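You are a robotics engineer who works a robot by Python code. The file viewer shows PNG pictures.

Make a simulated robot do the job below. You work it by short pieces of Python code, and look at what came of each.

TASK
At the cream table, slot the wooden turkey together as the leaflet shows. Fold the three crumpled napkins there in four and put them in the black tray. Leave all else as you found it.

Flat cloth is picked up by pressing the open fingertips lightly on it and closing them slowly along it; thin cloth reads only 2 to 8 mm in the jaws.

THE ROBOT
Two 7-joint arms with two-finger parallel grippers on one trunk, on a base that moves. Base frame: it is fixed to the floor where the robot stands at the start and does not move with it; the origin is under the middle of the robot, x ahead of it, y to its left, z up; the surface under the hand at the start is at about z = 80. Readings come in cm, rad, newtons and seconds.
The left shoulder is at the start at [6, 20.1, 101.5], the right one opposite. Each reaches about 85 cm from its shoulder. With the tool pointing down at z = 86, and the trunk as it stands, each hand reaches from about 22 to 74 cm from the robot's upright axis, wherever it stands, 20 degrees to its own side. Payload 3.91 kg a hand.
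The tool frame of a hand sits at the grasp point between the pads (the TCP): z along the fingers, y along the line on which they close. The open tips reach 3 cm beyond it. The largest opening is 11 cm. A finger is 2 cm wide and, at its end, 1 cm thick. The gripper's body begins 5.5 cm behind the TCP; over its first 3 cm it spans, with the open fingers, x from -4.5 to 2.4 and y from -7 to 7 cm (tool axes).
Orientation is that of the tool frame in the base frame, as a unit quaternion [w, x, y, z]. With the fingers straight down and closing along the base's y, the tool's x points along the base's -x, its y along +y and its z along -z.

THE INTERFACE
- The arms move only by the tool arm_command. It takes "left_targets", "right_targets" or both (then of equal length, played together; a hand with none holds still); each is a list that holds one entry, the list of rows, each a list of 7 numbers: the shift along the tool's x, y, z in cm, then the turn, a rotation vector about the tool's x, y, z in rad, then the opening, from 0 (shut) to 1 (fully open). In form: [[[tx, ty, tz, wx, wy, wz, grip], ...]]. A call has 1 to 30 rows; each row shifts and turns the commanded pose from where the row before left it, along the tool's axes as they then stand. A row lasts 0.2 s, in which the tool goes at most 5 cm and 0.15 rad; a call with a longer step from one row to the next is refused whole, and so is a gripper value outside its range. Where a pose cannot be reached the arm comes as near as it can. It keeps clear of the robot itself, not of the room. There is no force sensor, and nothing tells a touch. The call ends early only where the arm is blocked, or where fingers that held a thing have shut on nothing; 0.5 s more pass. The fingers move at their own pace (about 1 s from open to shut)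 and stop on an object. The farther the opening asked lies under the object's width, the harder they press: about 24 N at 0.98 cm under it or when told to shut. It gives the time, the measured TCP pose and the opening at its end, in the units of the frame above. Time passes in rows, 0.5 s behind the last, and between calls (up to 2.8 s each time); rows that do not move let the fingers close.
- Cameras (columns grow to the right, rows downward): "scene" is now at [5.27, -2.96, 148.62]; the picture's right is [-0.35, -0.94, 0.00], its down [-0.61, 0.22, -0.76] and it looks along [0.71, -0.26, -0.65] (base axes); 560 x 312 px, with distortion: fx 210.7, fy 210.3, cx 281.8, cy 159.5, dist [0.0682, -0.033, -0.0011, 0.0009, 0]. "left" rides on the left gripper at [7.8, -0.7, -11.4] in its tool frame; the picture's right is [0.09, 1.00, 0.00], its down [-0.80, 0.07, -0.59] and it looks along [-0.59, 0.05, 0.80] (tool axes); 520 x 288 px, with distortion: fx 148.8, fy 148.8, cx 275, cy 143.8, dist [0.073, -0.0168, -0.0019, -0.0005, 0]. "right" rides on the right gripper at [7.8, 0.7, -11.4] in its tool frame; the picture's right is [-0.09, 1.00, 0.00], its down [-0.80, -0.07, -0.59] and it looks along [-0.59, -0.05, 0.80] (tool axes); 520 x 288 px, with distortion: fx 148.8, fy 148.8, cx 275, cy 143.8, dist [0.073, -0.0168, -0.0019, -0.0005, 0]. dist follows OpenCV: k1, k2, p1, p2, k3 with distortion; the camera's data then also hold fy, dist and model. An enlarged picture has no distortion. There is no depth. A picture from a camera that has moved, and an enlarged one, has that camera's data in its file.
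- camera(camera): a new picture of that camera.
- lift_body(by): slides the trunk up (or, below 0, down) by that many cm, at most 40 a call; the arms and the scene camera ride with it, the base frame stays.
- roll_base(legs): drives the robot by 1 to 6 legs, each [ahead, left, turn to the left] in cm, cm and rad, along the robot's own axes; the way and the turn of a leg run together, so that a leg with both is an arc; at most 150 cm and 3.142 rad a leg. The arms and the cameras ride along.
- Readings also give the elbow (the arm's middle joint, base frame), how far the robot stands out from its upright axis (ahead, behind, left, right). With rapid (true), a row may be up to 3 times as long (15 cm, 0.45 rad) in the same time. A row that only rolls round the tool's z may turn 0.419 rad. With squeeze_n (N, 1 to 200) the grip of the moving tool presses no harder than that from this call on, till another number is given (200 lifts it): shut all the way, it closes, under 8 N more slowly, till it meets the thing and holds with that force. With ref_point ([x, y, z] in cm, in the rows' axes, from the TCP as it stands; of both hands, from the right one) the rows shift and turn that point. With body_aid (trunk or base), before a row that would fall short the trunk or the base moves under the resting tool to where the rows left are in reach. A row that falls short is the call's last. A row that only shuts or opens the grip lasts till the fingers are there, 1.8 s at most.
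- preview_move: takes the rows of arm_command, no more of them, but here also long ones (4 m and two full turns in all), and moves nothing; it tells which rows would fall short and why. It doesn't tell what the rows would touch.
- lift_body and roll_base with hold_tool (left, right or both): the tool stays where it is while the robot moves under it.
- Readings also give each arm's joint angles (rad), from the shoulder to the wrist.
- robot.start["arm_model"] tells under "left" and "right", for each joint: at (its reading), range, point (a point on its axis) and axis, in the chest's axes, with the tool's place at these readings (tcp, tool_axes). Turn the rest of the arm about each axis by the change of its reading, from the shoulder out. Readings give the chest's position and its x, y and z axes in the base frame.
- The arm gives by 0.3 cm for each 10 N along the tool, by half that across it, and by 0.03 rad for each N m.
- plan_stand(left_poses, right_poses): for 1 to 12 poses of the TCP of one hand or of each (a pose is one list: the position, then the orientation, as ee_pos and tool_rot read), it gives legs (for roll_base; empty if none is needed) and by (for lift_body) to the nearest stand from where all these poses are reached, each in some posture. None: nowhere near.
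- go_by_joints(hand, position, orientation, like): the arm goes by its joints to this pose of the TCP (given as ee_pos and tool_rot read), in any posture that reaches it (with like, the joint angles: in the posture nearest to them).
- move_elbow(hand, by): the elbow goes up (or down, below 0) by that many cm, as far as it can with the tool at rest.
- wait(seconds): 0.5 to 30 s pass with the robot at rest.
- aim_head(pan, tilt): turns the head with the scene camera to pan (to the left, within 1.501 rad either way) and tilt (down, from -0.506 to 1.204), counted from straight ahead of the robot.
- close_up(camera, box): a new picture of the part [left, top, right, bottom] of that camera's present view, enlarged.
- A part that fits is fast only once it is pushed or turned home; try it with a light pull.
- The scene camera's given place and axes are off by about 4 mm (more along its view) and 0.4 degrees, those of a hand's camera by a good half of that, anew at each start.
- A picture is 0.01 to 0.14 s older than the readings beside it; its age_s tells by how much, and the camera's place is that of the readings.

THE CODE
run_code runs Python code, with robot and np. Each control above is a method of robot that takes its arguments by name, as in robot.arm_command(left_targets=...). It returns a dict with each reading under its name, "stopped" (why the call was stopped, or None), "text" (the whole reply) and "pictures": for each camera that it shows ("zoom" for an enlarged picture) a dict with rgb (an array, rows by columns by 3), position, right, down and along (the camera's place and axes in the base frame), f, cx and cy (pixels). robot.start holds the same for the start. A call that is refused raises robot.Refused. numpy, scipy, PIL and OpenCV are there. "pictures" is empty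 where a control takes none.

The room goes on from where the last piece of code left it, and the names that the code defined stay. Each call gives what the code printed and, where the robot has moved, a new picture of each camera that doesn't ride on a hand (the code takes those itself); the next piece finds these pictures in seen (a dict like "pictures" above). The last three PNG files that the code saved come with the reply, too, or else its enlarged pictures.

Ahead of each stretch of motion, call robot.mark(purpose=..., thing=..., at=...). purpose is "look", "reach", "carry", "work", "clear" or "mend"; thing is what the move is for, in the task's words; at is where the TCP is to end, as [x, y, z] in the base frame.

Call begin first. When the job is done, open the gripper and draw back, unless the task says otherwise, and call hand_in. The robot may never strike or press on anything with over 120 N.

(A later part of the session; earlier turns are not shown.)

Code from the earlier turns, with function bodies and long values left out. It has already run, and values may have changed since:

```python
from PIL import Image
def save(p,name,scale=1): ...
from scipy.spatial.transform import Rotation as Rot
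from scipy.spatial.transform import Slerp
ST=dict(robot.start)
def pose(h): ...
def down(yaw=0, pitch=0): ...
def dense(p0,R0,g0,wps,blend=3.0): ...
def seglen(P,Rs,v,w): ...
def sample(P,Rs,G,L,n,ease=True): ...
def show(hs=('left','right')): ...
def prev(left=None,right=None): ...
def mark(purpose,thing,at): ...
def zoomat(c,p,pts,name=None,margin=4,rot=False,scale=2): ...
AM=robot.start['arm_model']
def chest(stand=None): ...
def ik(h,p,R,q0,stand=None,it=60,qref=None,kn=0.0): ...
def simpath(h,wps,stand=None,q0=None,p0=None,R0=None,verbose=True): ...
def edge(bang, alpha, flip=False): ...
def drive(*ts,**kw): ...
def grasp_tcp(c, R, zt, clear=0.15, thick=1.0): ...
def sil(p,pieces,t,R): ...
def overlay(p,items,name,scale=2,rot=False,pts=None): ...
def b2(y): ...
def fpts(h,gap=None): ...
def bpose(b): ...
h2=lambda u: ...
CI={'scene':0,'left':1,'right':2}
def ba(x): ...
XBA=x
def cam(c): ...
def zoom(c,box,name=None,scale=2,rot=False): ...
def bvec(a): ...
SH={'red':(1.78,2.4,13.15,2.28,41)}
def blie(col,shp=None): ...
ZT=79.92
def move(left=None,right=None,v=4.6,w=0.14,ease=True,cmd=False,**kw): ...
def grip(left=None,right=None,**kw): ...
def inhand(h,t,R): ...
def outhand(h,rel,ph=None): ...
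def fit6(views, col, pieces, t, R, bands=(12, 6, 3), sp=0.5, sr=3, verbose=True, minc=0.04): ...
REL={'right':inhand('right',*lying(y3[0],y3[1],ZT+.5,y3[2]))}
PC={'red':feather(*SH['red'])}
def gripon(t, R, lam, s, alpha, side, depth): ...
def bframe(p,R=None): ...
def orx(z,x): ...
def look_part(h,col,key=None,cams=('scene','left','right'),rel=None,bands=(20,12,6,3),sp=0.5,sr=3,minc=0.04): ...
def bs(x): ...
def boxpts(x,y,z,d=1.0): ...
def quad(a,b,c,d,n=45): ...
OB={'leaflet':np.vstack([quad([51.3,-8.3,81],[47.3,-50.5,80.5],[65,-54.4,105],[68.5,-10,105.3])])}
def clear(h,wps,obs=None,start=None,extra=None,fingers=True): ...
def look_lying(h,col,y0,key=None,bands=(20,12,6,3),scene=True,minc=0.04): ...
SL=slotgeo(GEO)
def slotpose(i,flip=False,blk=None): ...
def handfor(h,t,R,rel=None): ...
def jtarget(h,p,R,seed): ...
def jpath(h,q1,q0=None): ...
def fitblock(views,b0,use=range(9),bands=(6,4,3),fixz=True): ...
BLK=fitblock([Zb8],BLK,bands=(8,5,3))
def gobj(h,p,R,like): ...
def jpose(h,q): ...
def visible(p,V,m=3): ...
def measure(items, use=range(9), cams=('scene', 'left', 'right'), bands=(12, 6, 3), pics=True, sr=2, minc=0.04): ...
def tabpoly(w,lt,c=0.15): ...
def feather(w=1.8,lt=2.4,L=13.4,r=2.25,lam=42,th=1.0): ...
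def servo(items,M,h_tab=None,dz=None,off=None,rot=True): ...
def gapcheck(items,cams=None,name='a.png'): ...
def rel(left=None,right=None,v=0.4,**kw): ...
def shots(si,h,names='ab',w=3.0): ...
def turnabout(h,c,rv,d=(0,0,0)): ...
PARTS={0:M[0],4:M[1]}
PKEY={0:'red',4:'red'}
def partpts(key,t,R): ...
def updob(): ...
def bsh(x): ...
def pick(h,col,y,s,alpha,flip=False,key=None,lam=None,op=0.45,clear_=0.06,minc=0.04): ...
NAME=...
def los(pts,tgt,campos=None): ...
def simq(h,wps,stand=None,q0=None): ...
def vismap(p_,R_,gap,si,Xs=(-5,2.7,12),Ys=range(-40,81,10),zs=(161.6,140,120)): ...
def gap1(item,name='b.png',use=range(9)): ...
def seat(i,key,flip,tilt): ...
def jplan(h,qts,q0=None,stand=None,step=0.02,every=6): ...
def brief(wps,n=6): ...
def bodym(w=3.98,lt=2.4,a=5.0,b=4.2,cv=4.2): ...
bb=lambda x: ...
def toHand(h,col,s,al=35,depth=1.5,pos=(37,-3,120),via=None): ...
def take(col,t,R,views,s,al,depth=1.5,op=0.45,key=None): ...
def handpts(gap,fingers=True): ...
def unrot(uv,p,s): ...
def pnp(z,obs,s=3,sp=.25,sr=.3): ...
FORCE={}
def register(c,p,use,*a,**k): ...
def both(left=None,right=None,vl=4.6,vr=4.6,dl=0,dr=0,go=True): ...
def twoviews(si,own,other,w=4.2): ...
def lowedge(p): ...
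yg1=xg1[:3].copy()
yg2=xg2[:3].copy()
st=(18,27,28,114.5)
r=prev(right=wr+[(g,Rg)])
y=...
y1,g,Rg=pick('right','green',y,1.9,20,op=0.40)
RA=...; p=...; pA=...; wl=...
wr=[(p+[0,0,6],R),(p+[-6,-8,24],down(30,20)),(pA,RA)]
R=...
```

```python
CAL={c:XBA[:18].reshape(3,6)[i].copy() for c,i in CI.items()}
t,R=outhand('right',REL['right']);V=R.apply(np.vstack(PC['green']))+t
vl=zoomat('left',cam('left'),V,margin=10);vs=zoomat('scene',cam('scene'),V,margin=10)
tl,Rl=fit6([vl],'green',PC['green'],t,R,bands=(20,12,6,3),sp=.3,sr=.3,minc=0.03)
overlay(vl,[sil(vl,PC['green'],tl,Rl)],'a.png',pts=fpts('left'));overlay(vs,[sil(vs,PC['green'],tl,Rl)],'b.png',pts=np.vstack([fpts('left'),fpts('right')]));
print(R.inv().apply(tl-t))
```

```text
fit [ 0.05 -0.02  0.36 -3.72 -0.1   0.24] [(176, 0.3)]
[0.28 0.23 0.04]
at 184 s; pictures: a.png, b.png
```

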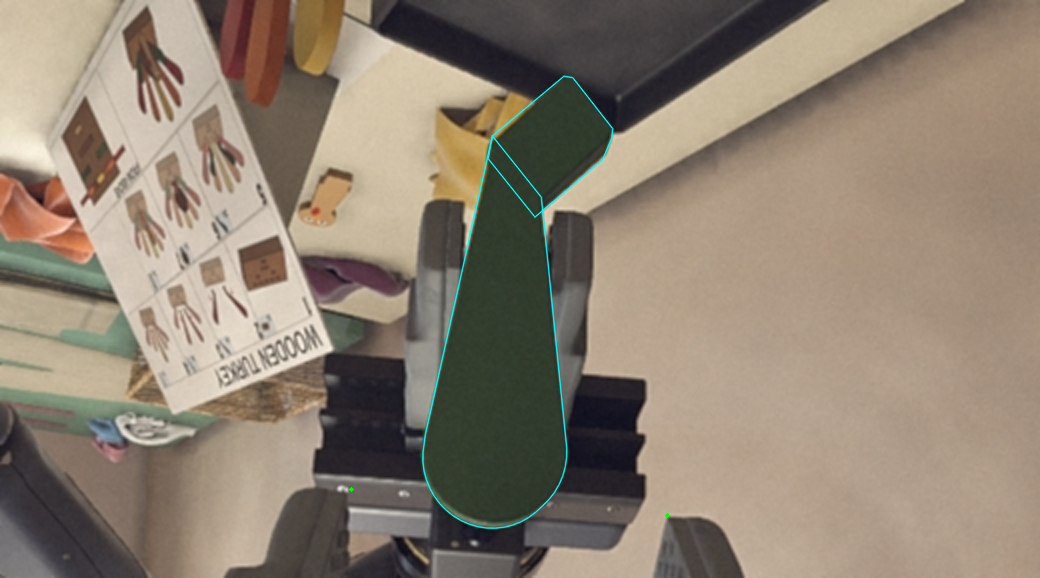

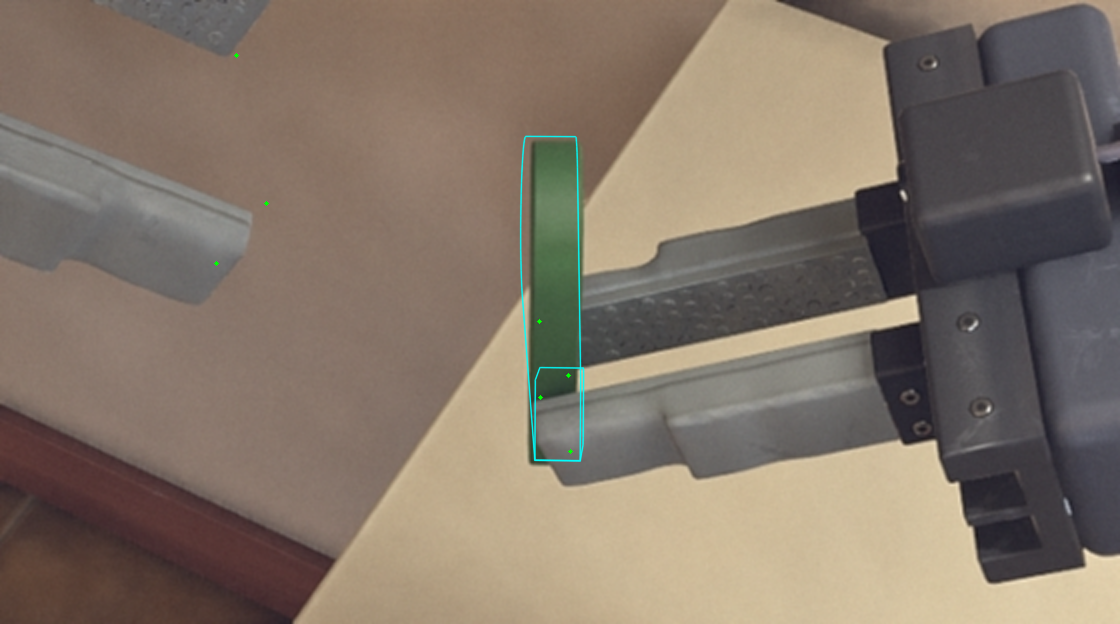

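```python
show()
```

```text
left p [ 48.1   51.94 127.51] z [ 0.4  -0.75 -0.53] y [ 0.88  0.47 -0.  ] gap 5.53 q [-1.342, 0.499, -1.662, 1.819, -2.035, -1.681, 1.129] elb [ 19.66  45.28 147.9 ]
right p [ 53.27  41.8  118.96] z [-0.44  0.83 -0.34] y [-0.88 -0.47  0.  ] gap 2.06 q [0.934, 0.606, 1.286, 2.053, 0.417, 0.71, -1.641] elb [ 54.28  -3.96 135.4 ]
at 184 s; pictures: none, as the robot has not moved
```

```python
print(SH['green'],[np.round(a,2).tolist() for a in PC['green']][0])
print(t,R.as_matrix(),tl,Rl.as_matrix())
p=cam('scene');save(p['rgb'],'a.png') if False else None
Image.fromarray(p['rgb']).resize((1120,624),Image.LANCZOS).save('a.png')
p=cam('left');Image.fromarray(p['rgb']).resize((1040,576),Image.LANCZOS).save('b.png')
p=cam('right');Image.fromarray(p['rgb']).resize((1040,576),Image.LANCZOS).save('c.png')
```

```text
(1.78, 2.38, 6.64, 1.71, 45) [[-0.89, -2.23, 0.5], [-0.74, -2.38, 0.5], [0.74, -2.38, 0.5], [0.89, -2.23, 0.5], [0.89, 0.0, 0.5], [-0.89, 0.0, 0.5], [-0.89, -2.23, -0.5], [-0.74, -2.38, -0.5], [0.74, -2.38, -0.5], [0.89, -2.23, -0.5], [0.89, 0.0, -0.5], [-0.89, 0.0, -0.5]]
[ 52.02  44.28 116.23] [[ 0.63 -0.62  0.47]
 [ 0.33 -0.33 -0.88]
 [ 0.7   0.71 -0.  ]] [ 52.07  44.26 116.59] [[ 0.63 -0.65  0.43]
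 [ 0.33 -0.28 -0.9 ]
 [ 0.71  0.71  0.04]]
at 184 s; pictures: a.png, b.png, c.png
```

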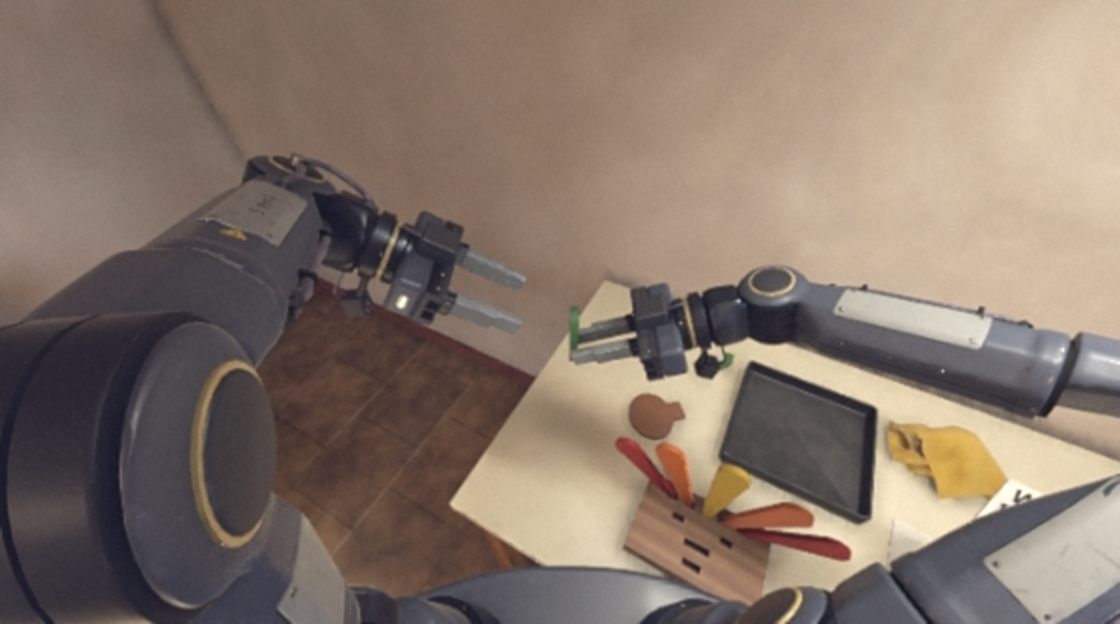

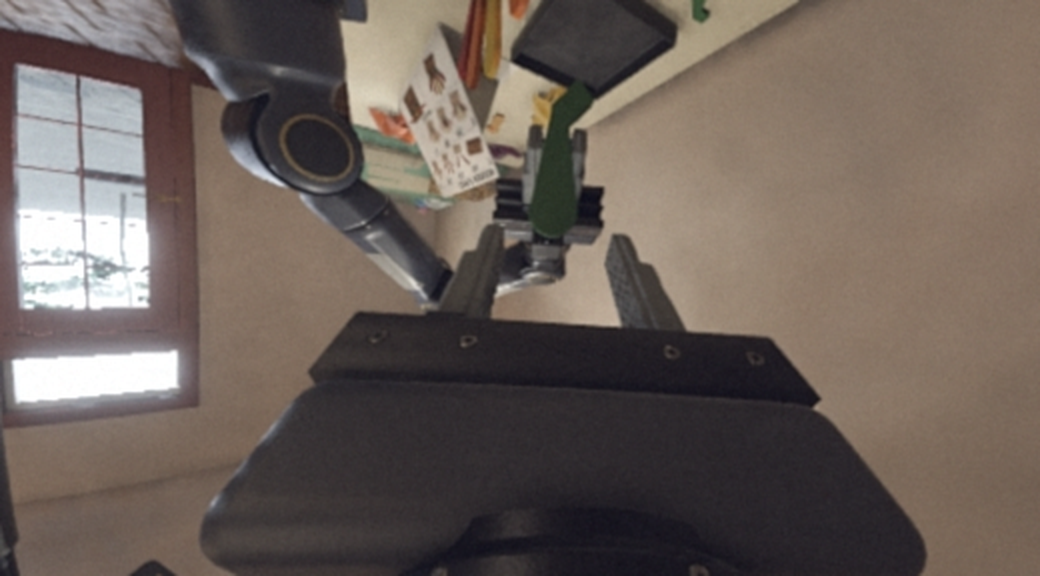

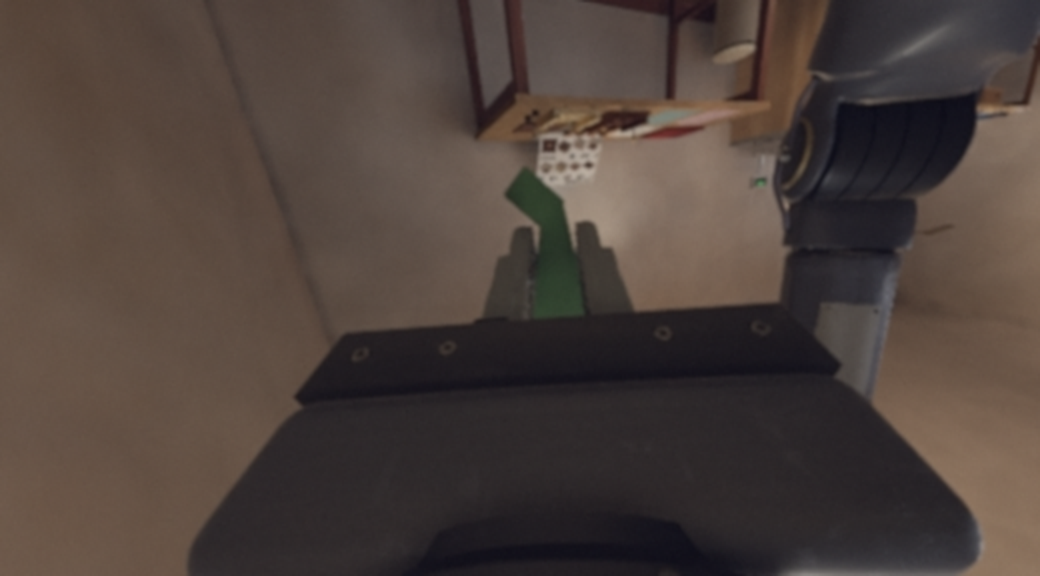

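```python
tl2,Rl2=fit6([vl],'green',PC['green'],t,R,bands=(6,3),sp=.15,sr=.3)
print(tl2-t,np.degrees((Rl2*R.inv()).as_rotvec()))
pB,RB=gripon(tl2,R,45,6.0,32,-1,1.0);print(pB,pose('left')[0],np.degrees((RB*pose('left')[1].inv()).as_rotvec()))
print(fpts('right'))
mark('reach',NAME['green'],pB)
move(left=[(pB,RB,0.45)],v=3);show(['left'])
p=cam('scene');z=zoomat('scene',p,[pB+[3,3,3],pB-[3,3,9]],'a.png',margin=10)
p=cam('left');z=zoomat('left',p,R.apply(np.vstack(PC['green']))+tl2,'b.png',margin=15,rot=True)
```

```text
fit [ 0.01  0.05  0.35 -4.06 -1.38  0.27] [(157, 0.38)]
[0.01 0.05 0.35] [-1.56 -1.13 -3.85]
[ 51.26  45.83 123.65] [ 48.1   51.94 127.51] [ 0.1   0.12 -0.06]
[[ 52.7   45.08 118.88]
 [ 53.02  44.48 117.  ]
 [ 50.88  44.12 118.89]
 [ 51.19  43.51 117.  ]]
left p [ 51.24  45.74 123.65] z [ 0.39 -0.75 -0.53] y [ 0.88  0.47 -0.01] gap 4.93 q [-1.368, 0.62, -1.532, 1.916, -1.881, -1.552, 1.096] elb [ 21.79  41.93 147.1 ]
at 185 s; pictures: scene, a.png, b.png
```

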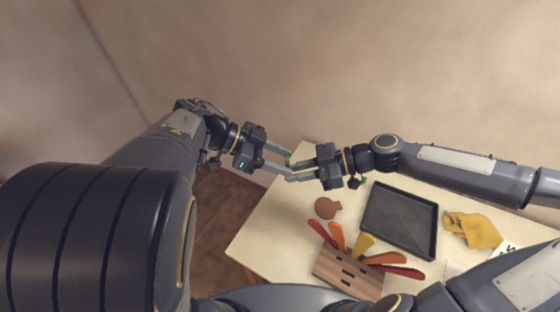

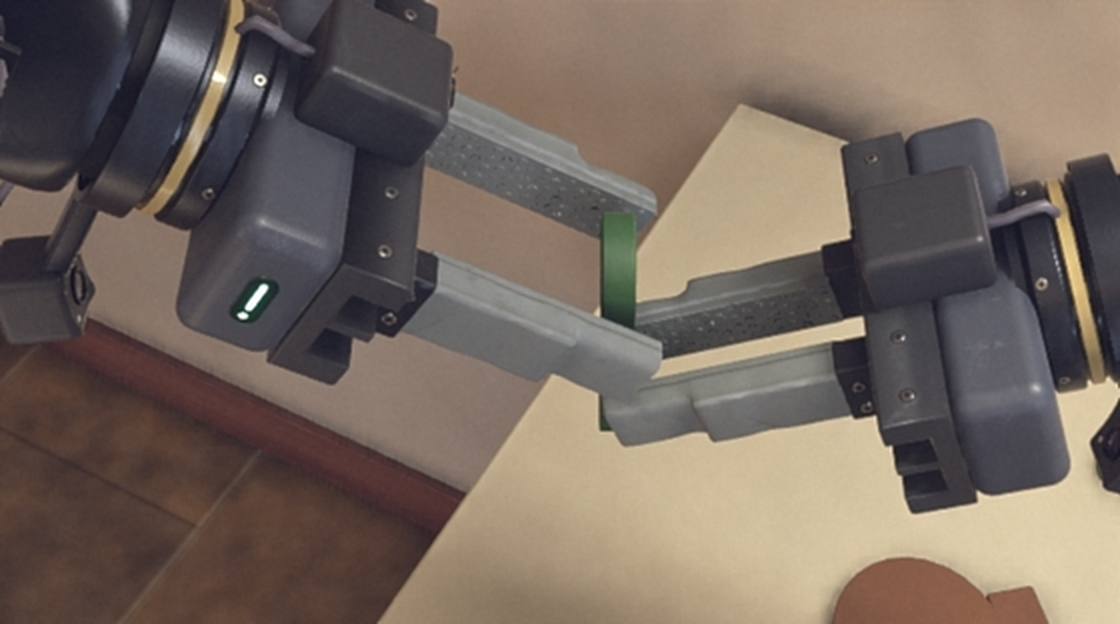

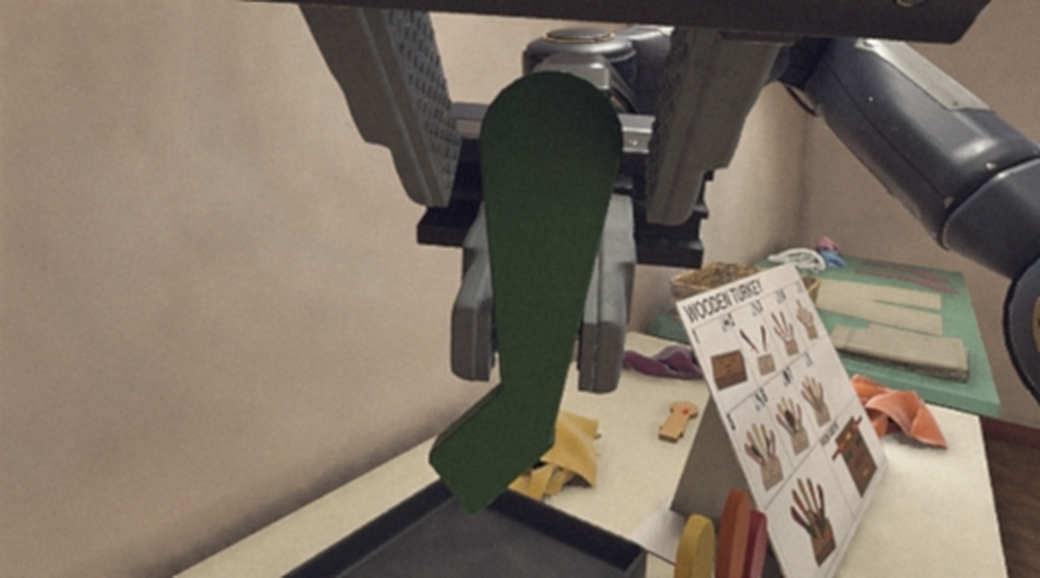

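```python
grip(left=0);REL['left']=inhand('left',tl2,R)
y=np.array(yg2);bang=y[2]-45;Rg=edge(bang,28);g=grasp_tcp(y[:2]+5.6*bvec(bang),Rg,ZT,clear=0.06)
p,Rr=pose('right');back=p-6*Rr.apply([0,0,1])
wr=[(back,Rr,0.45),(g+[-6,0,16],Rot.from_euler('z',0)*Rg,0.5),(g+[0,0,4],Rg,0.5)]
print(g,Rg.apply([0,0,1]),Rg.apply([1,0,0]))
simpath('right',wr);clear('right',wr)
```

```text
gaps 3.46 2.06
[85.62 28.15 83.1 ] [ 0.36 -0.3  -0.88] [ 0.67 -0.57  0.47]
right [ 55.8  36.7 120.9] err 0.00 q [ 1.16  0.54  1.38  2.    0.42  0.92 -1.67] elb [ 51.  -7. 136.] wr [ 65.  20. 128.] leaf 33.3 margin 0.62
right [79.6 28.2 99.1] err 0.00 q [ 0.19  0.8   0.35  1.6  -1.3   1.12 -1.1 ] elb [ 60.  12. 135.] wr [ 72.  34. 117.] leaf 34.3 margin 0.72
right [85.6 28.2 87.1] err 0.00 q [ 0.24  1.13  0.26  1.32 -1.42  0.99 -1.11] elb [ 65.  15. 126.] wr [ 78.  34. 105.] leaf 32.8 margin 0.93
{'leaflet': (np.float64(31.4), array([ 61. ,  34.9, 116.2]), array([ 10. ,   2.3, -14.5])), 'turkey': (np.float64(12.1), array([ 68.3,  32.2, 109.5]), array([-1. ,  3.6,  3. ])), 'block': (np.float64(22.2), array([84.7, 28.2, 88.8]), array([-2.4,  5.8, -5.5])), 'tray': (np.float64(4.5), array([85.6, 28.2, 87.1]), array([1. , 3.8, 3. ])), 'wall': (np.float64(15.1), array([85.6, 28.2, 87.1]), array([ 10. ,  -2.3, -10.5]))}
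at 186 s; pictures: scene
```

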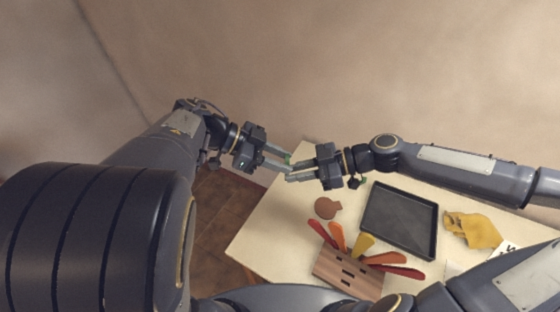

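```python
mark('clear',NAME['green'],back);grip(right=0.42)
mark('reach',NAME['green'],g)
move(right=wr);show()
y=look_lying('right','green',yg2,scene=True)
print(y)
t1,R1=outhand('left',REL['left']);p=cam('left');vl=zoomat('left',p,R1.apply(np.vstack(PC['green']))+t1,margin=12)
overlay(vl,[sil(vl,PC['green'],t1,R1)],'c.png',rot=True);
```

```text
gaps 3.46 4.65
left p [ 51.2   45.77 123.63] z [ 0.39 -0.75 -0.53] y [ 0.88  0.47 -0.01] gap 3.46 q [-1.372, 0.618, -1.536, 1.92, -1.883, -1.55, 1.1] elb [ 21.7  41.9 147.1]
right p [85.66 28.02 87.13] z [ 0.35 -0.31 -0.88] y [-0.65 -0.76  0.  ] gap 5.35 q [0.255, 1.122, 0.281, 1.328, -1.433, 0.998, -1.11] elb [ 64.73  14.82 125.8 ]
fit [ 91.12  23.41 184.9 ] [(182, 0.28)]
[ 91.12  23.41 184.9 ]
at 191 s; pictures: scene, a.png, b.png, c.png
```

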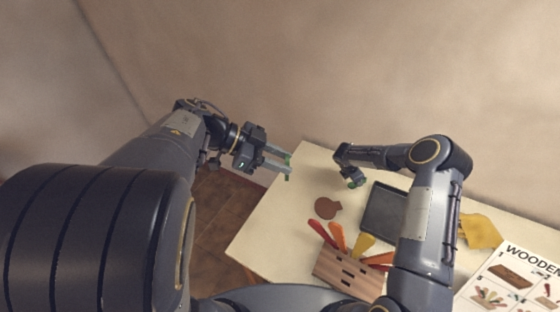

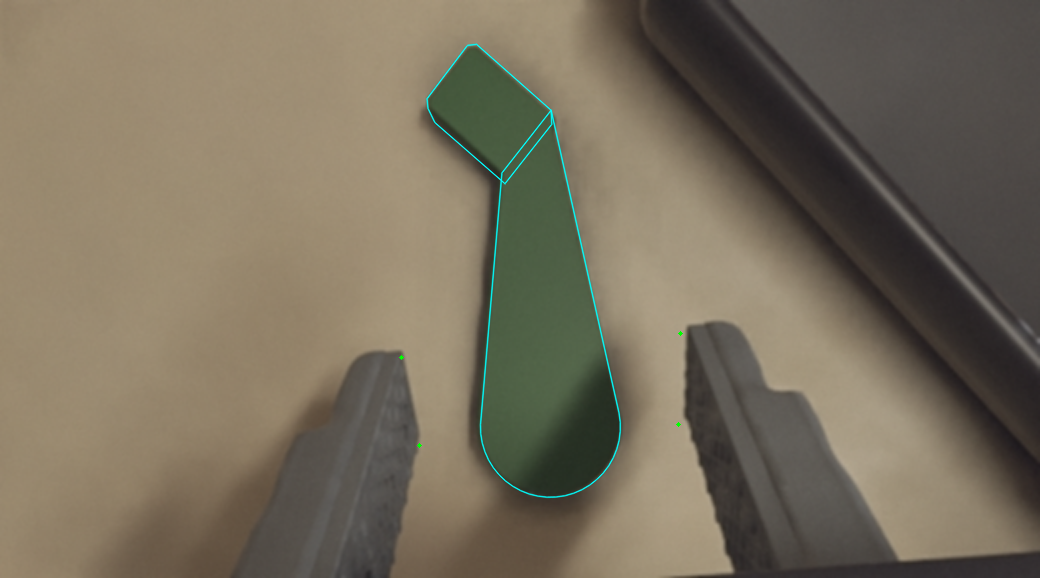

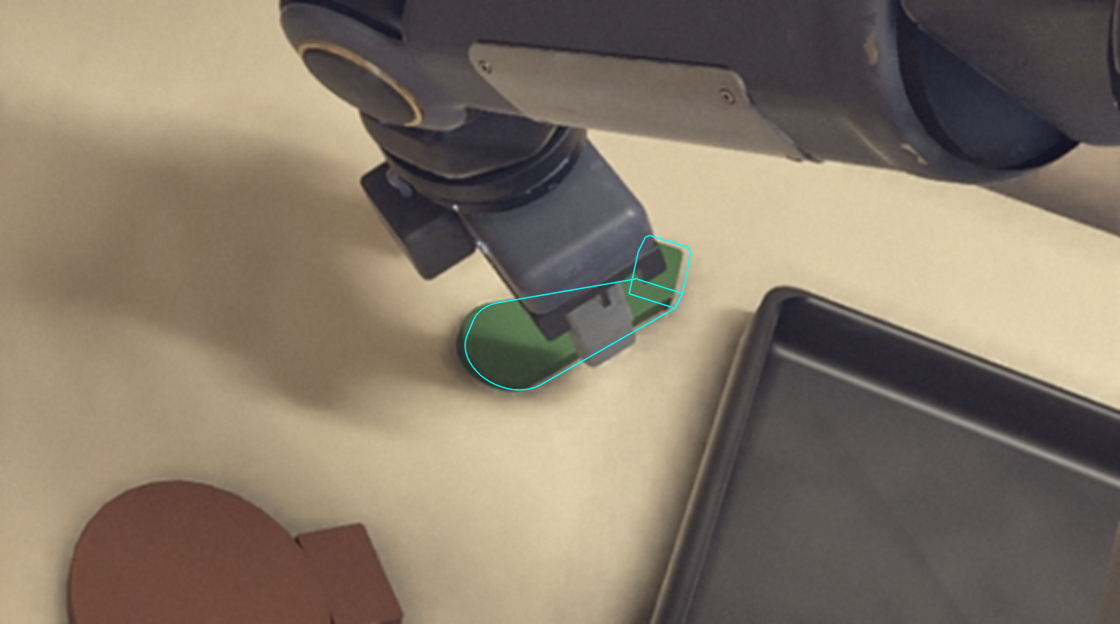

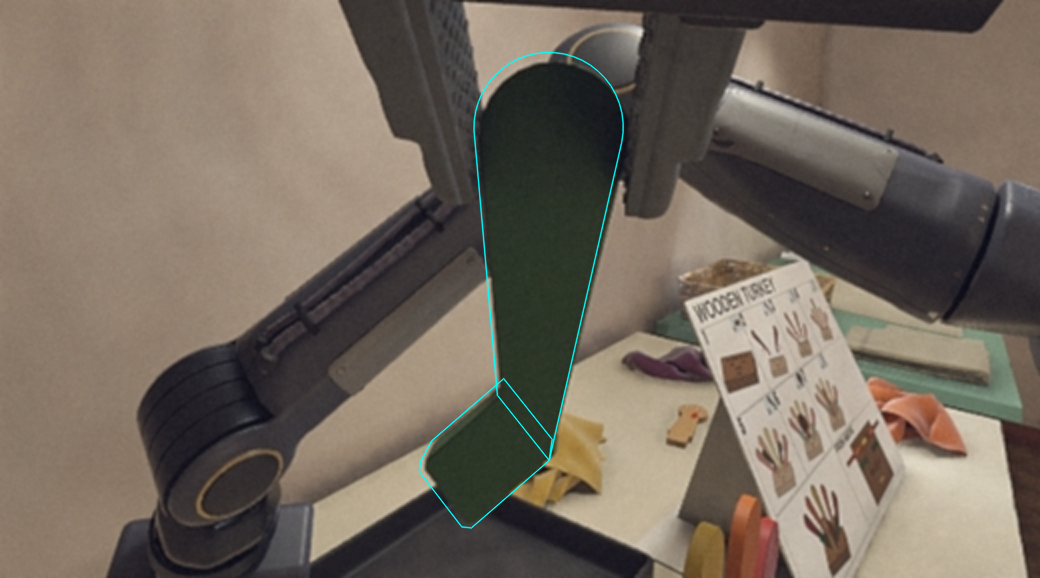

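```python
y1,g,Rg=pick('right','green',y,5.9,28,op=0.45)
t1,R1,views=look_part('left','green',cams=('scene','left'),sp=.3,sr=1.0);REL['left']=inhand('left',t1,R1)
print(REL)
```

```text
fit [ 91.1   23.42 184.78] [(190, 0.3)]
right p [85.61 28.03 83.12] z [ 0.37 -0.31 -0.88] y [-0.64 -0.77 -0.  ] gap 4.97 q [0.251, 1.206, 0.236, 1.295, -1.487, 0.942, -1.052] elb [ 65.44  15.98 123.3 ]
gaps 3.46 3.46
fit [ 91.13  23.37 185.65] [(187, 0.37)]
fit [-0.03 -0.02 -0.11 -2.52 -2.23  1.07] [(108, 0.31), (151, 0.4)]
{'right': (array([5.06, 0.03, 5.83]), Rotation.from_matrix(array([[-0.63, -0.61,  0.48],
                            [-0.7 ,  0.71, -0.  ],
                            [-0.34, -0.33, -0.88]]))), 'left': (array([5.2 , 0.09, 5.21]), Rotation.from_matrix(array([[-0.63, -0.56, -0.53],
                            [ 0.69, -0.72, -0.06],
                            [-0.35, -0.4 ,  0.85]])))}
at 193 s; pictures: scene, a.png, b.png
```

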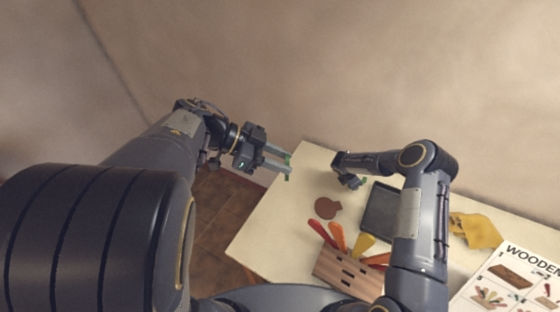

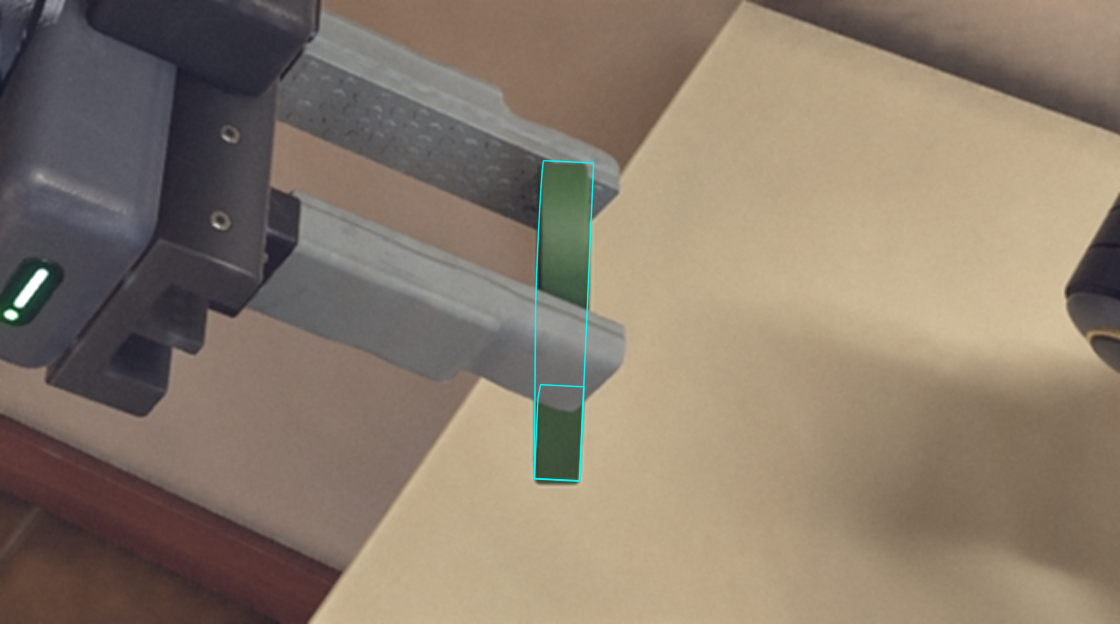

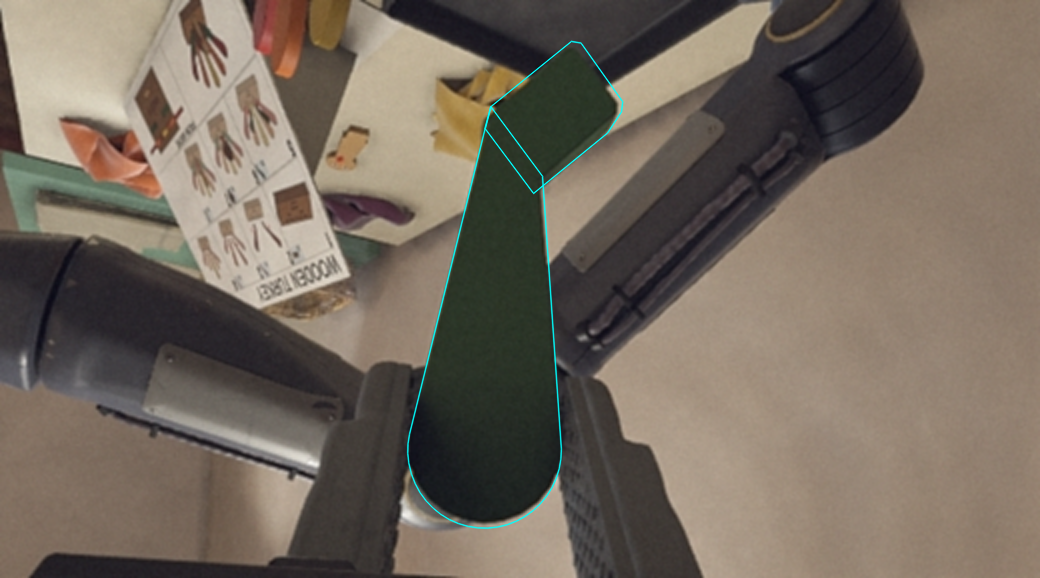

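```python
for i in range(9): print(i,slotpose(i)[0])
HL=handfor('left',*slotpose(5,True));HR=handfor('right',*slotpose(6,False))
for nm,(p,R) in (('L',HL),('R',HR)): print(nm,p,R.apply([0,0,1]),R.apply([1,0,0]),R.apply([0,1,0]))
print(PARTS,PKEY)
for i in range(5):
    P_=partpts(i) if False else None
```

```text
0 [55.   25.64 83.05]
1 [54.98 22.64 83.05]
2 [54.97 19.64 83.05]
3 [54.95 16.64 83.05]
4 [54.93 13.64 83.05]
5 [51.99 23.66 83.05]
6 [51.94 15.66 83.05]
7 [48.97 19.67 83.05]
8 [45.97 19.69 83.05]
L [50.38 28.73 88.13] [ 0.84 -0.36 -0.4 ] [-0.53 -0.63 -0.56] [-0.05  0.69 -0.72]
R [49.21 10.49 88.09] [ 0.88  0.34 -0.33] [-0.47  0.63 -0.61] [0.01 0.7  0.71]
{0: (array([54.97, 25.79, 83.4 ]), Rotation.from_matrix(array([[ 0.02, -0.02,  1.  ],
                            [ 1.  ,  0.06, -0.02],
                            [-0.06,  1.  ,  0.02]]))), 4: (array([54.83, 13.57, 83.37]), Rotation.from_matrix(array([[ 0.02, -0.02, -1.  ],
                            [-1.  , -0.07, -0.02],
                            [-0.07,  1.  , -0.02]]))), 3: (array([54.95, 16.64, 83.25]), Rotation.from_matrix(array([[-0.01, -0.  , -1.  ],
                            [-1.  , -0.06,  0.01],
                            [-0.06,  1.  , -0.  ]]))), 1: (array([54.98, 22.64, 83.25]), Rotation.from_matrix(array([[ 0.01,  0.  ,  1.  ],
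                            [ 1.  ,  0.05, -0.01],
                            [-0.05,  1.  ,  0.  ]]))), 2: (array([54.97, 19.64, 83.25]), Rotation.from_matrix(array([[-0.01,  0.  , -1.  ],
                            [-1.  ,  0.  ,  0.01],
                            [ 0.  ,  1.  , -0.  ]])))} {0: 'red', 4: 'red', 3: 'orange', 1: 'orange', 2: 'yellow'}
at 193 s; pictures: none, as the robot has not moved
```

```python
SI=(0,20,0,114.5)
def restand(p,R,s_from,s_to):
    # pose that has at stand s_to the same place in the robot's frame as (p,R) has at s_from
    c0,R0=chest(s_from);c1,R1=chest(s_to);D=R1*R0.inv();return c1+D.apply(np.array(p)-c0),D*R
UP=np.array([-3,0,19.])
cl=restand(HL[0]+UP,HL[1],SI,None);cr=restand(HR[0]+UP,HR[1],SI,None);print(cl[0],cr[0])
ql=simpath('left',[(cl[0],cl[1],0)])
simpath('left',[(HL[0]+[0,0,3.3],HL[1],0),(HL[0],HL[1],0)],stand=SI,q0=ql)
print(AM['right']['range'])
seen_=[]
for seed in ([0.8,0.3,0.6,2.1,0.2,-1.2,0.2],[1.0,0.3,1.0,2.2,1.5,-1.2,-1],[0.8,0.3,0.6,2.1,-1,-1.2,1.],[0.3,0.3,0.3,2.1,0,1.2,0],[0.5,0.3,0.6,2.1,-2,1.2,-2]):
    q,e,er,pts=ik('right',HR[0],HR[1],seed,SI,it=100,qref=np.array(seed),kn=0.05);print(q,e,er,pts[3],pts[5])
p,R=pose('right')
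q=simpath('right',[(p+[0,0,8],R,0),(cr[0],cr[1],0)])
simpath('right',[(HR[0]+[0,0,3.3],HR[1],0),(HR[0],HR[1],0)],stand=SI,q0=q);
```

```text
[ 56.11  56.67 107.29] [ 63.58  39.98 107.25]
left [ 56.1  56.7 107.3] err 0.00 q [-1.09  0.92 -1.12  2.38 -0.46 -1.01  1.51] elb [ 32.  40. 142.] wr [ 37.  55. 116.] leaf 61.5 margin 0.26
left [50.4 28.7 91.4] err 0.00 q [-0.74  1.44 -0.82  2.15 -0.15 -1.34  1.44] elb [ 31.  20. 127.] wr [ 33.  36. 100.] leaf 43.8 margin 0.31
left [50.4 28.7 88.1] err 0.00 q [-0.69  1.53 -0.78  2.09 -0.1  -1.37  1.42] elb [ 32.  20. 123.] wr [33. 36. 96.] leaf 46.0 margin 0.53
[[-2.25147, 2.25147], [-1.46608, 2.05949], [-2.56563, 2.56563], [0.03491, 2.6529], [-2.86234, 2.86234], [-2.00713, 2.00713], [-3.00197, 3.00197]]
[ 0.48  1.31  0.33  2.12 -0.39 -1.2   0.06] 2.040878629308206e-14 5.959374814064024e-16 [ 35.04 -17.35 117.74] [31.16  3.61 94.96]
[ 0.96  1.61  0.77  2.12 -0.38 -0.96 -0.59] 5.2814885788587084e-14 5.835275607609835e-16 [ 25.48 -25.74 103.9 ] [31.16  3.61 94.96]
[ 0.33  1.27  0.19  2.12 -0.37 -1.26  0.21] 8.702335715267317e-15 3.7444318654689223e-16 [ 36.6  -13.49 120.48] [31.16  3.61 94.96]
[ 0.61  1.36  0.46  2.12 -0.41 -1.14 -0.09] 1.6280579355608324e-14 7.514536976383426e-16 [ 33.18 -20.4  114.78] [31.16  3.61 94.96]
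[-0.9   1.83 -0.94  2.12 -2.83  1.47 -1.42] 3.3209533510763083 0.16297982057077764 [ 26.36  26.93 115.14] [30.88  3.52 95.02]
right [85.6 28.  91.1] err 0.00 q [ 0.24  1.04  0.29  1.36 -1.39  1.03 -1.15] elb [ 64.  14. 128.] wr [ 78.  34. 109.] leaf 32.8 margin 0.94
right [ 63.6  40.  107.3] err 0.00 q [ 0.33  0.62  0.54  2.44  0.05 -0.97  0.15] elb [ 57.   7. 138.] wr [ 51.  25. 114.] leaf 31.3 margin 0.21
right [49.2 10.5 91.4] err 0.00 q [ 0.41  1.19  0.32  2.18 -0.32 -1.2   0.11] elb [ 35. -16. 122.] wr [31.  4. 98.] leaf 29.8 margin 0.25
right [49.2 10.5 88.1] err 0.00 q [ 0.43  1.29  0.28  2.12 -0.39 -1.22  0.11] elb [ 36. -16. 119.] wr [31.  4. 95.] leaf 32.9 margin 0.54
at 193 s; pictures: none, as the robot has not moved
```

```python
print(ST['left_joint angles'],ST['chest position'],[k for k in ST])
q,e,er,pts=ik('left',*pose('left'),ST['left_joint angles'],it=2);print(pts.round(1))
q,e,er,pts=ik('right',*pose('right'),ST['right_joint angles'],it=2);print(pts.round(1))
for seed in ([-0.4,1.3,-0.3,2.1,0.4,-1.2,0.],[0.4,1.3,0.3,2.1,0.4,-1.2,0.],[0,1.3,0,2.1,0.4,-1.2,0.],[0.9,1.3,0.8,2.1,0.4,-1.2,0.]):
    q,e,er,pts=ik('left',HL[0],HL[1],seed,SI,it=100,qref=np.array(seed),kn=0.05);print(q,round(e,2),round(er,2),pts[1],pts[3],pts[5])
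```

```text
[-1.372, 0.618, -1.536, 1.92, -1.883, -1.55, 1.1] [27.47, 18.04, 114.66] ['stopped', 'text', 't', 'left_ee_pos', 'left_tool_rot', 'left_finger_gap', 'left_joint angles', 'left_elbow', 'right_ee_pos', 'right_tool_rot', 'right_finger_gap', 'right_joint angles', 'right_elbow', 'trunk travel left (down, up)', 'robot x, y, heading', 'stands out', 'chest position', 'chest axes', 'head pan, tilt', 'pictures', 'arm_model', "right joints allow a turn about the tool's z of", 'taken', "left joints allow a turn about the tool's z of", 'stopped in row 1 (right hand)']
[[ 16.9  42.7  99.6]
 [ 14.3  47.5 114.7]
 [ 16.6  45.8 124.4]
 [ 22.1  41.8 147.1]
 [ 28.8  48.  143.1]
 [ 43.2  61.1 134.6]
 [ 45.9  55.9 130.8]]
[[ 30.5  16.8  99.6]
 [ 33.1  11.9 114.7]
 [ 42.8  13.1 117.2]
 [ 65.6  16.  123.1]
 [ 69.6  21.9 116.1]
 [ 78.1  34.3 101.1]
 [ 80.6  32.2  95. ]]
[-0.03  1.2  -0.12  2.09 -0.28 -1.22  0.62] 0.0 0.0 [  6.13  40.14 114.53] [ 37.63  43.29 126.38] [33.1  36.05 96.37]
[ 0.45  1.26  0.36  2.09 -0.31 -1.07  0.09] 0.0 0.0 [  6.13  40.14 114.53] [ 35.1   56.81 119.58] [33.1  36.05 96.37]
[ 0.21  1.2   0.12  2.09 -0.31 -1.14  0.36] 0.0 0.0 [  6.13  40.14 114.53] [ 36.95  50.55 123.73] [33.1  36.05 96.37]
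[ 0.7   1.39  0.61  2.09 -0.28 -0.98 -0.25] 0.0 0.0 [  6.13  40.14 114.53] [ 31.47  62.46 112.9 ] [33.1  36.05 96.37]
at 193 s; pictures: none, as the robot has not moved
```

```python
qt,e=jtarget('left',cl[0],cl[1],np.array([0.45,0.8,0.5,2.3,-0.3,-0.8,0.1]));print(qt,e)
mark('carry',NAME['green'],cl[0])
try:
    gobj('left',cl[0],cl[1],qt)
except robot.Refused as ex: print('refused',ex)
show()
```

```text
[ 0.32  0.58  0.56  2.38  0.13 -0.8   0.16] 3.2621670115785684e-14
left p [ 56.11  56.74 107.27] z [ 0.91  0.08 -0.4 ] y [-0.37  0.59 -0.72] gap 3.46 q [0.298, 0.564, 0.539, 2.386, 0.122, -0.796, 0.18] elb [ 22.65  68.78 139.6 ]
right p [85.58 28.06 83.13] z [ 0.37 -0.31 -0.88] y [-0.64 -0.77 -0.  ] gap 3.46 q [0.253, 1.204, 0.237, 1.297, -1.484, 0.944, -1.056] elb [ 65.35  15.94 123.3 ]
at 199 s; pictures: scene
```

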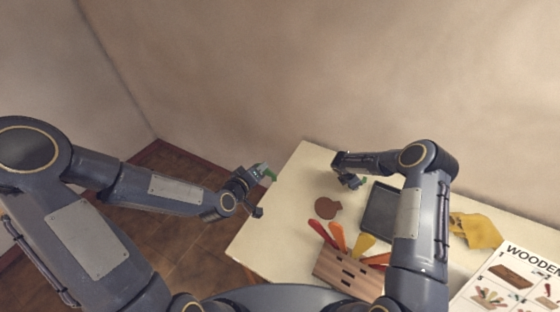

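```python
p,R=pose('right')
ex=REL['right'][1].apply(np.vstack(PC['green']))+REL['right'][0]
wr=[(p+[0,0,3],R,0),(p+[-4,1,16],R,0),(cr[0],cr[1],0)]
q=simpath('right',wr)
OB2=dict(OB);pl,Rl_=pose('left');OB2['left']=Rl_.apply(handpts(3.5))+pl
clear('right',wr,OB2,extra=ex)
P,Rs,G=dense(p,R,0,wr);L=seglen(P,Rs,5,.15);pp,rr,_=sample(P,Rs,G,L,int(L.sum())+1,False)
simpath('right',[(a,b,0) for a,b in zip(pp[::2],rr[::2])]);
```

```text
right [85.6 28.1 86.1] err 0.00 q [ 0.25  1.15  0.26  1.32 -1.45  0.98 -1.09] elb [ 65.  15. 125.] wr [ 78.  34. 104.] leaf 32.5 margin 0.91
right [81.6 29.1 99.1] err 0.00 q [ 0.18  0.85  0.36  1.51 -1.3   1.14 -1.14] elb [ 61.  13. 134.] wr [ 74.  35. 117.] leaf 34.1 margin 0.87
right [ 63.6  40.  107.3] err 0.00 q [ 0.4   0.64  0.62  2.44  0.08 -0.97  0.09] elb [ 57.   6. 137.] wr [ 51.  25. 114.] leaf 33.8 margin 0.21
{'leaflet': (np.float64(29.4), array([ 71.8,  35. , 103.5]), array([ 10. ,  -2.3, -14.5])), 'turkey': (np.float64(4.1), array([ 65.7,  38.7, 106.3]), array([ 10. ,  -2.3, -10.5])), 'block': (np.float64(17.1), array([ 70. ,  36.1, 104.4]), array([ 7.2, -0.9,  6.4])), 'tray': (np.float64(2.9), array([85.6, 28.1, 84.1]), array([5.4, 0.7, 6.6])), 'wall': (np.float64(11.7), array([85.6, 28.1, 86.1]), array([ 7.2, -1.2,  6.4])), 'left': (np.float64(10.0), array([ 63.6,  40. , 107.3]), array([ 10. ,   2.3, -10.5]))}
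right [85.  28.2 87.9] err 0.00 q [ 0.24  1.1   0.27  1.36 -1.43  1.   -1.09] elb [ 65.  15. 127.] wr [ 77.  34. 106.] leaf 33.1 margin 0.96
right [82.2 28.9 97.2] err 0.00 q [ 0.19  0.89  0.34  1.5  -1.33  1.11 -1.13] elb [ 61.  13. 133.] wr [ 75.  35. 115.] leaf 35.0 margin 0.89
right [80.1 30.  99.8] err 0.00 q [ 0.23  0.81  0.42  1.52 -1.17  1.12 -1.05] elb [ 60.  11. 135.] wr [ 74.  34. 119.] leaf 37.0 margin 0.89
right [ 78.3  31.1 100.6] err 0.00 q [ 0.29  0.76  0.48  1.55 -1.02  1.05 -0.91] elb [ 60.   9. 135.] wr [ 74.  32. 121.] leaf 36.6 margin 0.92
right [ 76.4  32.2 101.4] err 0.00 q [ 0.37  0.7   0.54  1.61 -0.88  0.93 -0.77] elb [ 59.   7. 136.] wr [ 74.  30. 122.] leaf 36.1 margin 1.01
right [ 74.6  33.3 102.3] err 0.00 q [ 0.45  0.65  0.59  1.7  -0.75  0.78 -0.63] elb [ 57.   5. 137.] wr [ 72.  28. 122.] leaf 35.4 margin 0.95
right [ 72.8  34.4 103.1] err 0.00 q [ 0.53  0.59  0.63  1.82 -0.63  0.58 -0.48] elb [ 56.   3. 138.] wr [ 70.  26. 121.] leaf 34.8 margin 0.84
right [ 70.9  35.5 103.9] err 0.00 q [ 0.6   0.54  0.66  1.95 -0.53  0.35 -0.34] elb [ 55.   2. 138.] wr [ 67.  24. 120.] leaf 34.1 margin 0.71
right [ 69.1  36.6 104.8] err 0.00 q [ 0.62  0.51  0.65  2.09 -0.43  0.07 -0.19] elb [ 54.   1. 139.] wr [ 64.  23. 119.] leaf 33.8 margin 0.57
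right [ 67.3  37.8 105.6] err 0.00 q [ 0.57  0.49  0.6   2.23 -0.3  -0.24 -0.07] elb [ 53.   2. 140.] wr [ 60.  23. 117.] leaf 33.9 margin 0.43
right [ 65.4  38.9 106.4] err 0.00 q [ 0.49  0.53  0.58  2.35 -0.11 -0.58  0.01] elb [ 54.   3. 139.] wr [ 55.  24. 116.] leaf 34.6 margin 0.30
right [ 63.6  40.  107.3] err 0.00 q [ 0.4   0.64  0.62  2.44  0.08 -0.97  0.1 ] elb [ 57.   6. 138.] wr [ 51.  25. 114.] leaf 35.5 margin 0.21
at 199 s; pictures: none, as the robot has not moved
```

```python
wr=[(p+[0,0,3],R,0),(p+[-4,1,19],R,0),(cr[0]+[0,0,1],cr[1],0)]
mark('carry',NAME['green'],cr[0]);move(right=wr);show()
print(OB['turkey'][:,2].max())
if ST['right_finger_gap']>3 and ST['left_finger_gap']>3:
    mark('carry',NAME['green'],HR[0]+UP);drive((0,20,0));show()
    sc=cam('scene');Xs,Vs=register('scene',sc,range(5,9));print(Xs);overlay(Vs,[sil(Vs,SL,*bpose(BLK))],'a.png')
```

```text
left p [ 56.1   56.66 107.34] z [ 0.91  0.08 -0.4 ] y [-0.37  0.59 -0.72] gap 3.46 q [0.295, 0.564, 0.539, 2.384, 0.126, -0.796, 0.178] elb [ 22.75  68.81 139.7 ]
right p [ 63.66  39.98 108.32] z [ 0.62  0.71 -0.33] y [-0.32  0.62  0.72] gap 3.46 q [0.471, 0.614, 0.717, 2.447, 0.119, -0.929, 0.044] elb [ 56.6    4.34 137.5 ]
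101.25301164764367
base [-0.04 20.38] -0.8 None
left p [ 47.44  28.29 107.35] z [ 0.84 -0.37 -0.4 ] y [-0.04  0.69 -0.72] gap 3.46 q [0.295, 0.564, 0.539, 2.386, 0.126, -0.796, 0.178] elb [ 23.92  54.92 139.7 ]
right p [ 46.03  10.   108.33] z [ 0.89  0.33 -0.33] y [0.01 0.7  0.72] gap 3.46 q [0.471, 0.614, 0.717, 2.449, 0.117, -0.93, 0.044] elb [ 22.81 -17.87 137.5 ]
scene reg [-0.    0.02 -0.19  0.03 -0.   -0.01] 211 0.02
[-0.    0.02 -0.19  0.03 -0.   -0.01]
at 207 s; pictures: scene, a.png
```

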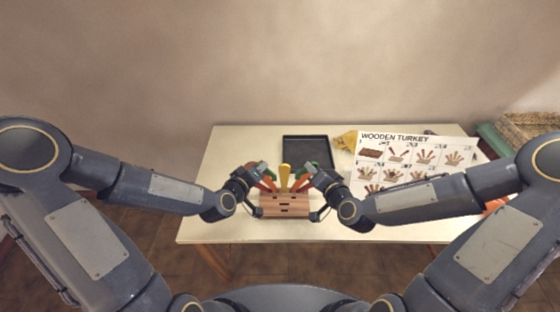

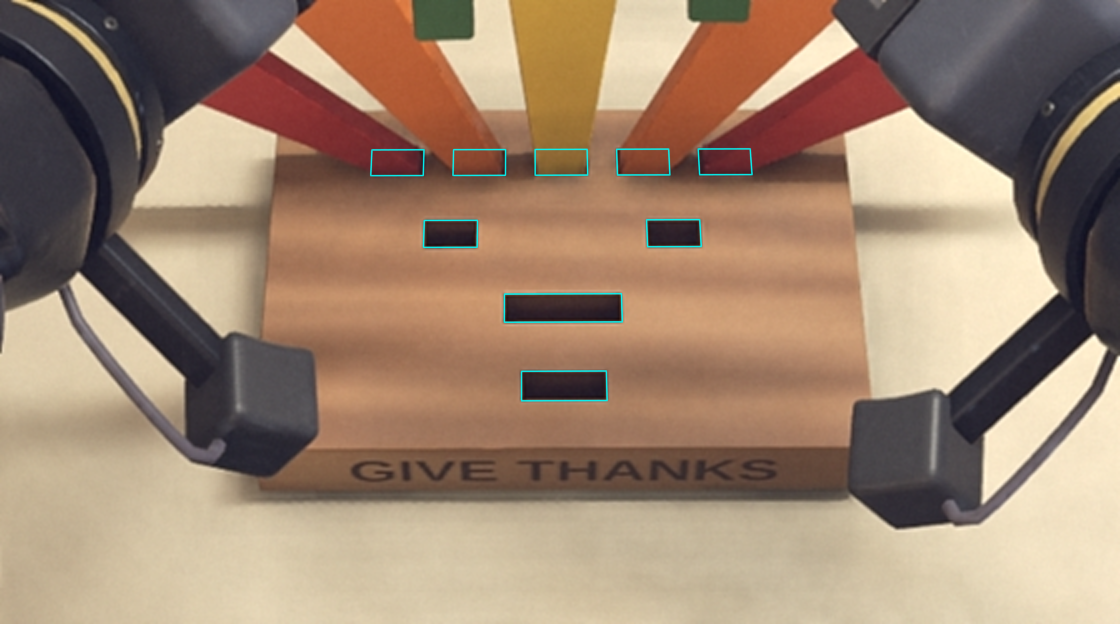

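```python
print(FORCE);FORCE.clear()
HL=handfor('left',*slotpose(5,True));HR=handfor('right',*slotpose(6,False))
wl=[(HL[0]+[-1.2,0,9],HL[1],0),(HL[0]+[0,0,3.3],HL[1],0)];wr=[(HR[0]+[-1.2,0,9],HR[1],0),(HR[0]+[0,0,3.3],HR[1],0)]
clear('left',wl+[(HL[0],HL[1],0)]);clear('right',wr+[(HR[0],HR[1],0)])
mark('carry',NAME['green'],HR[0]);move(left=wl,right=wr,v=3.5);show()
IT=[('left','green','green',5,True),('right','green','green',6,False)]
M=measure(IT,use=range(5,9))
```

```text
{}
{'leaflet': (np.float64(34.4), array([50.4, 28.7, 88.1]), array([ 1., -2.,  3.])), 'turkey': (np.float64(1.0), array([50.4, 28.7, 88.1]), array([-1., -2.,  3.])), 'block': (np.float64(1.9), array([50.4, 28.7, 88.1]), array([1., 2., 3.])), 'tray': (np.float64(17.6), array([50.4, 28.7, 88.1]), array([-1., -2.,  3.])), 'wall': (np.float64(51.6), array([50.4, 28.7, 90.9]), array([-1., -2.,  3.]))}
{'leaflet': (np.float64(14.2), array([49.2, 10.5, 88.1]), array([-2.4, -5.8, -5.5])), 'turkey': (np.float64(2.0), array([49.2, 10.5, 90. ]), array([-1., -1.,  3.])), 'block': (np.float64(2.0), array([49.2, 10.5, 88.1]), array([ 1., -2.,  3.])), 'tray': (np.float64(16.5), array([49.2, 10.5, 88.1]), array([-1., -2.,  3.])), 'wall': (np.float64(52.9), array([49.2, 10.5, 88.1]), array([-1.,  2.,  3.]))}
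left p [50.38 28.71 91.4 ] z [ 0.84 -0.36 -0.4 ] y [-0.05  0.69 -0.72] gap 3.46 q [0.382, 1.136, 0.34, 2.164, -0.239, -1.075, 0.152] elb [ 35.09  55.62 124.  ]
right p [49.27 10.47 91.37] z [ 0.88  0.33 -0.33] y [0.01 0.7  0.72] gap 3.46 q [0.517, 1.23, 0.435, 2.18, -0.333, -1.152, -0.014] elb [ 33.09 -18.94 119.7 ]
scene reg [-0.    0.03 -0.12  0.02 -0.01  0.01] 189 0.01
left reg [ 0.22 -0.06  0.07  0.12  0.08  0.17] 163 0.01
right reg [ 0.01 -0.43 -0.07 -0.47  0.11  0.28] 163 0.19
fit [ 0.2   0.16 -0.22 -0.28 -0.35 -0.23] [(78, 0.63), (197, 0.73), (160, 0.81)]
left tab bottom vs slot [0.18 0.13 0.65] origin z 3.03 rot(deg) [-0.12 -0.2  -0.47]
fit [ 0.15  0.08 -0.23  1.76 -0.06 -0.09] [(83, 1.38), (197, 0.46), (155, 0.28)]
right tab bottom vs slot [0.31 0.08 0.69] origin z 3.07 rot(deg) [ 0.28 -1.84 -0.28]
at 209 s; pictures: scene, a.png, b.png, c.png
```

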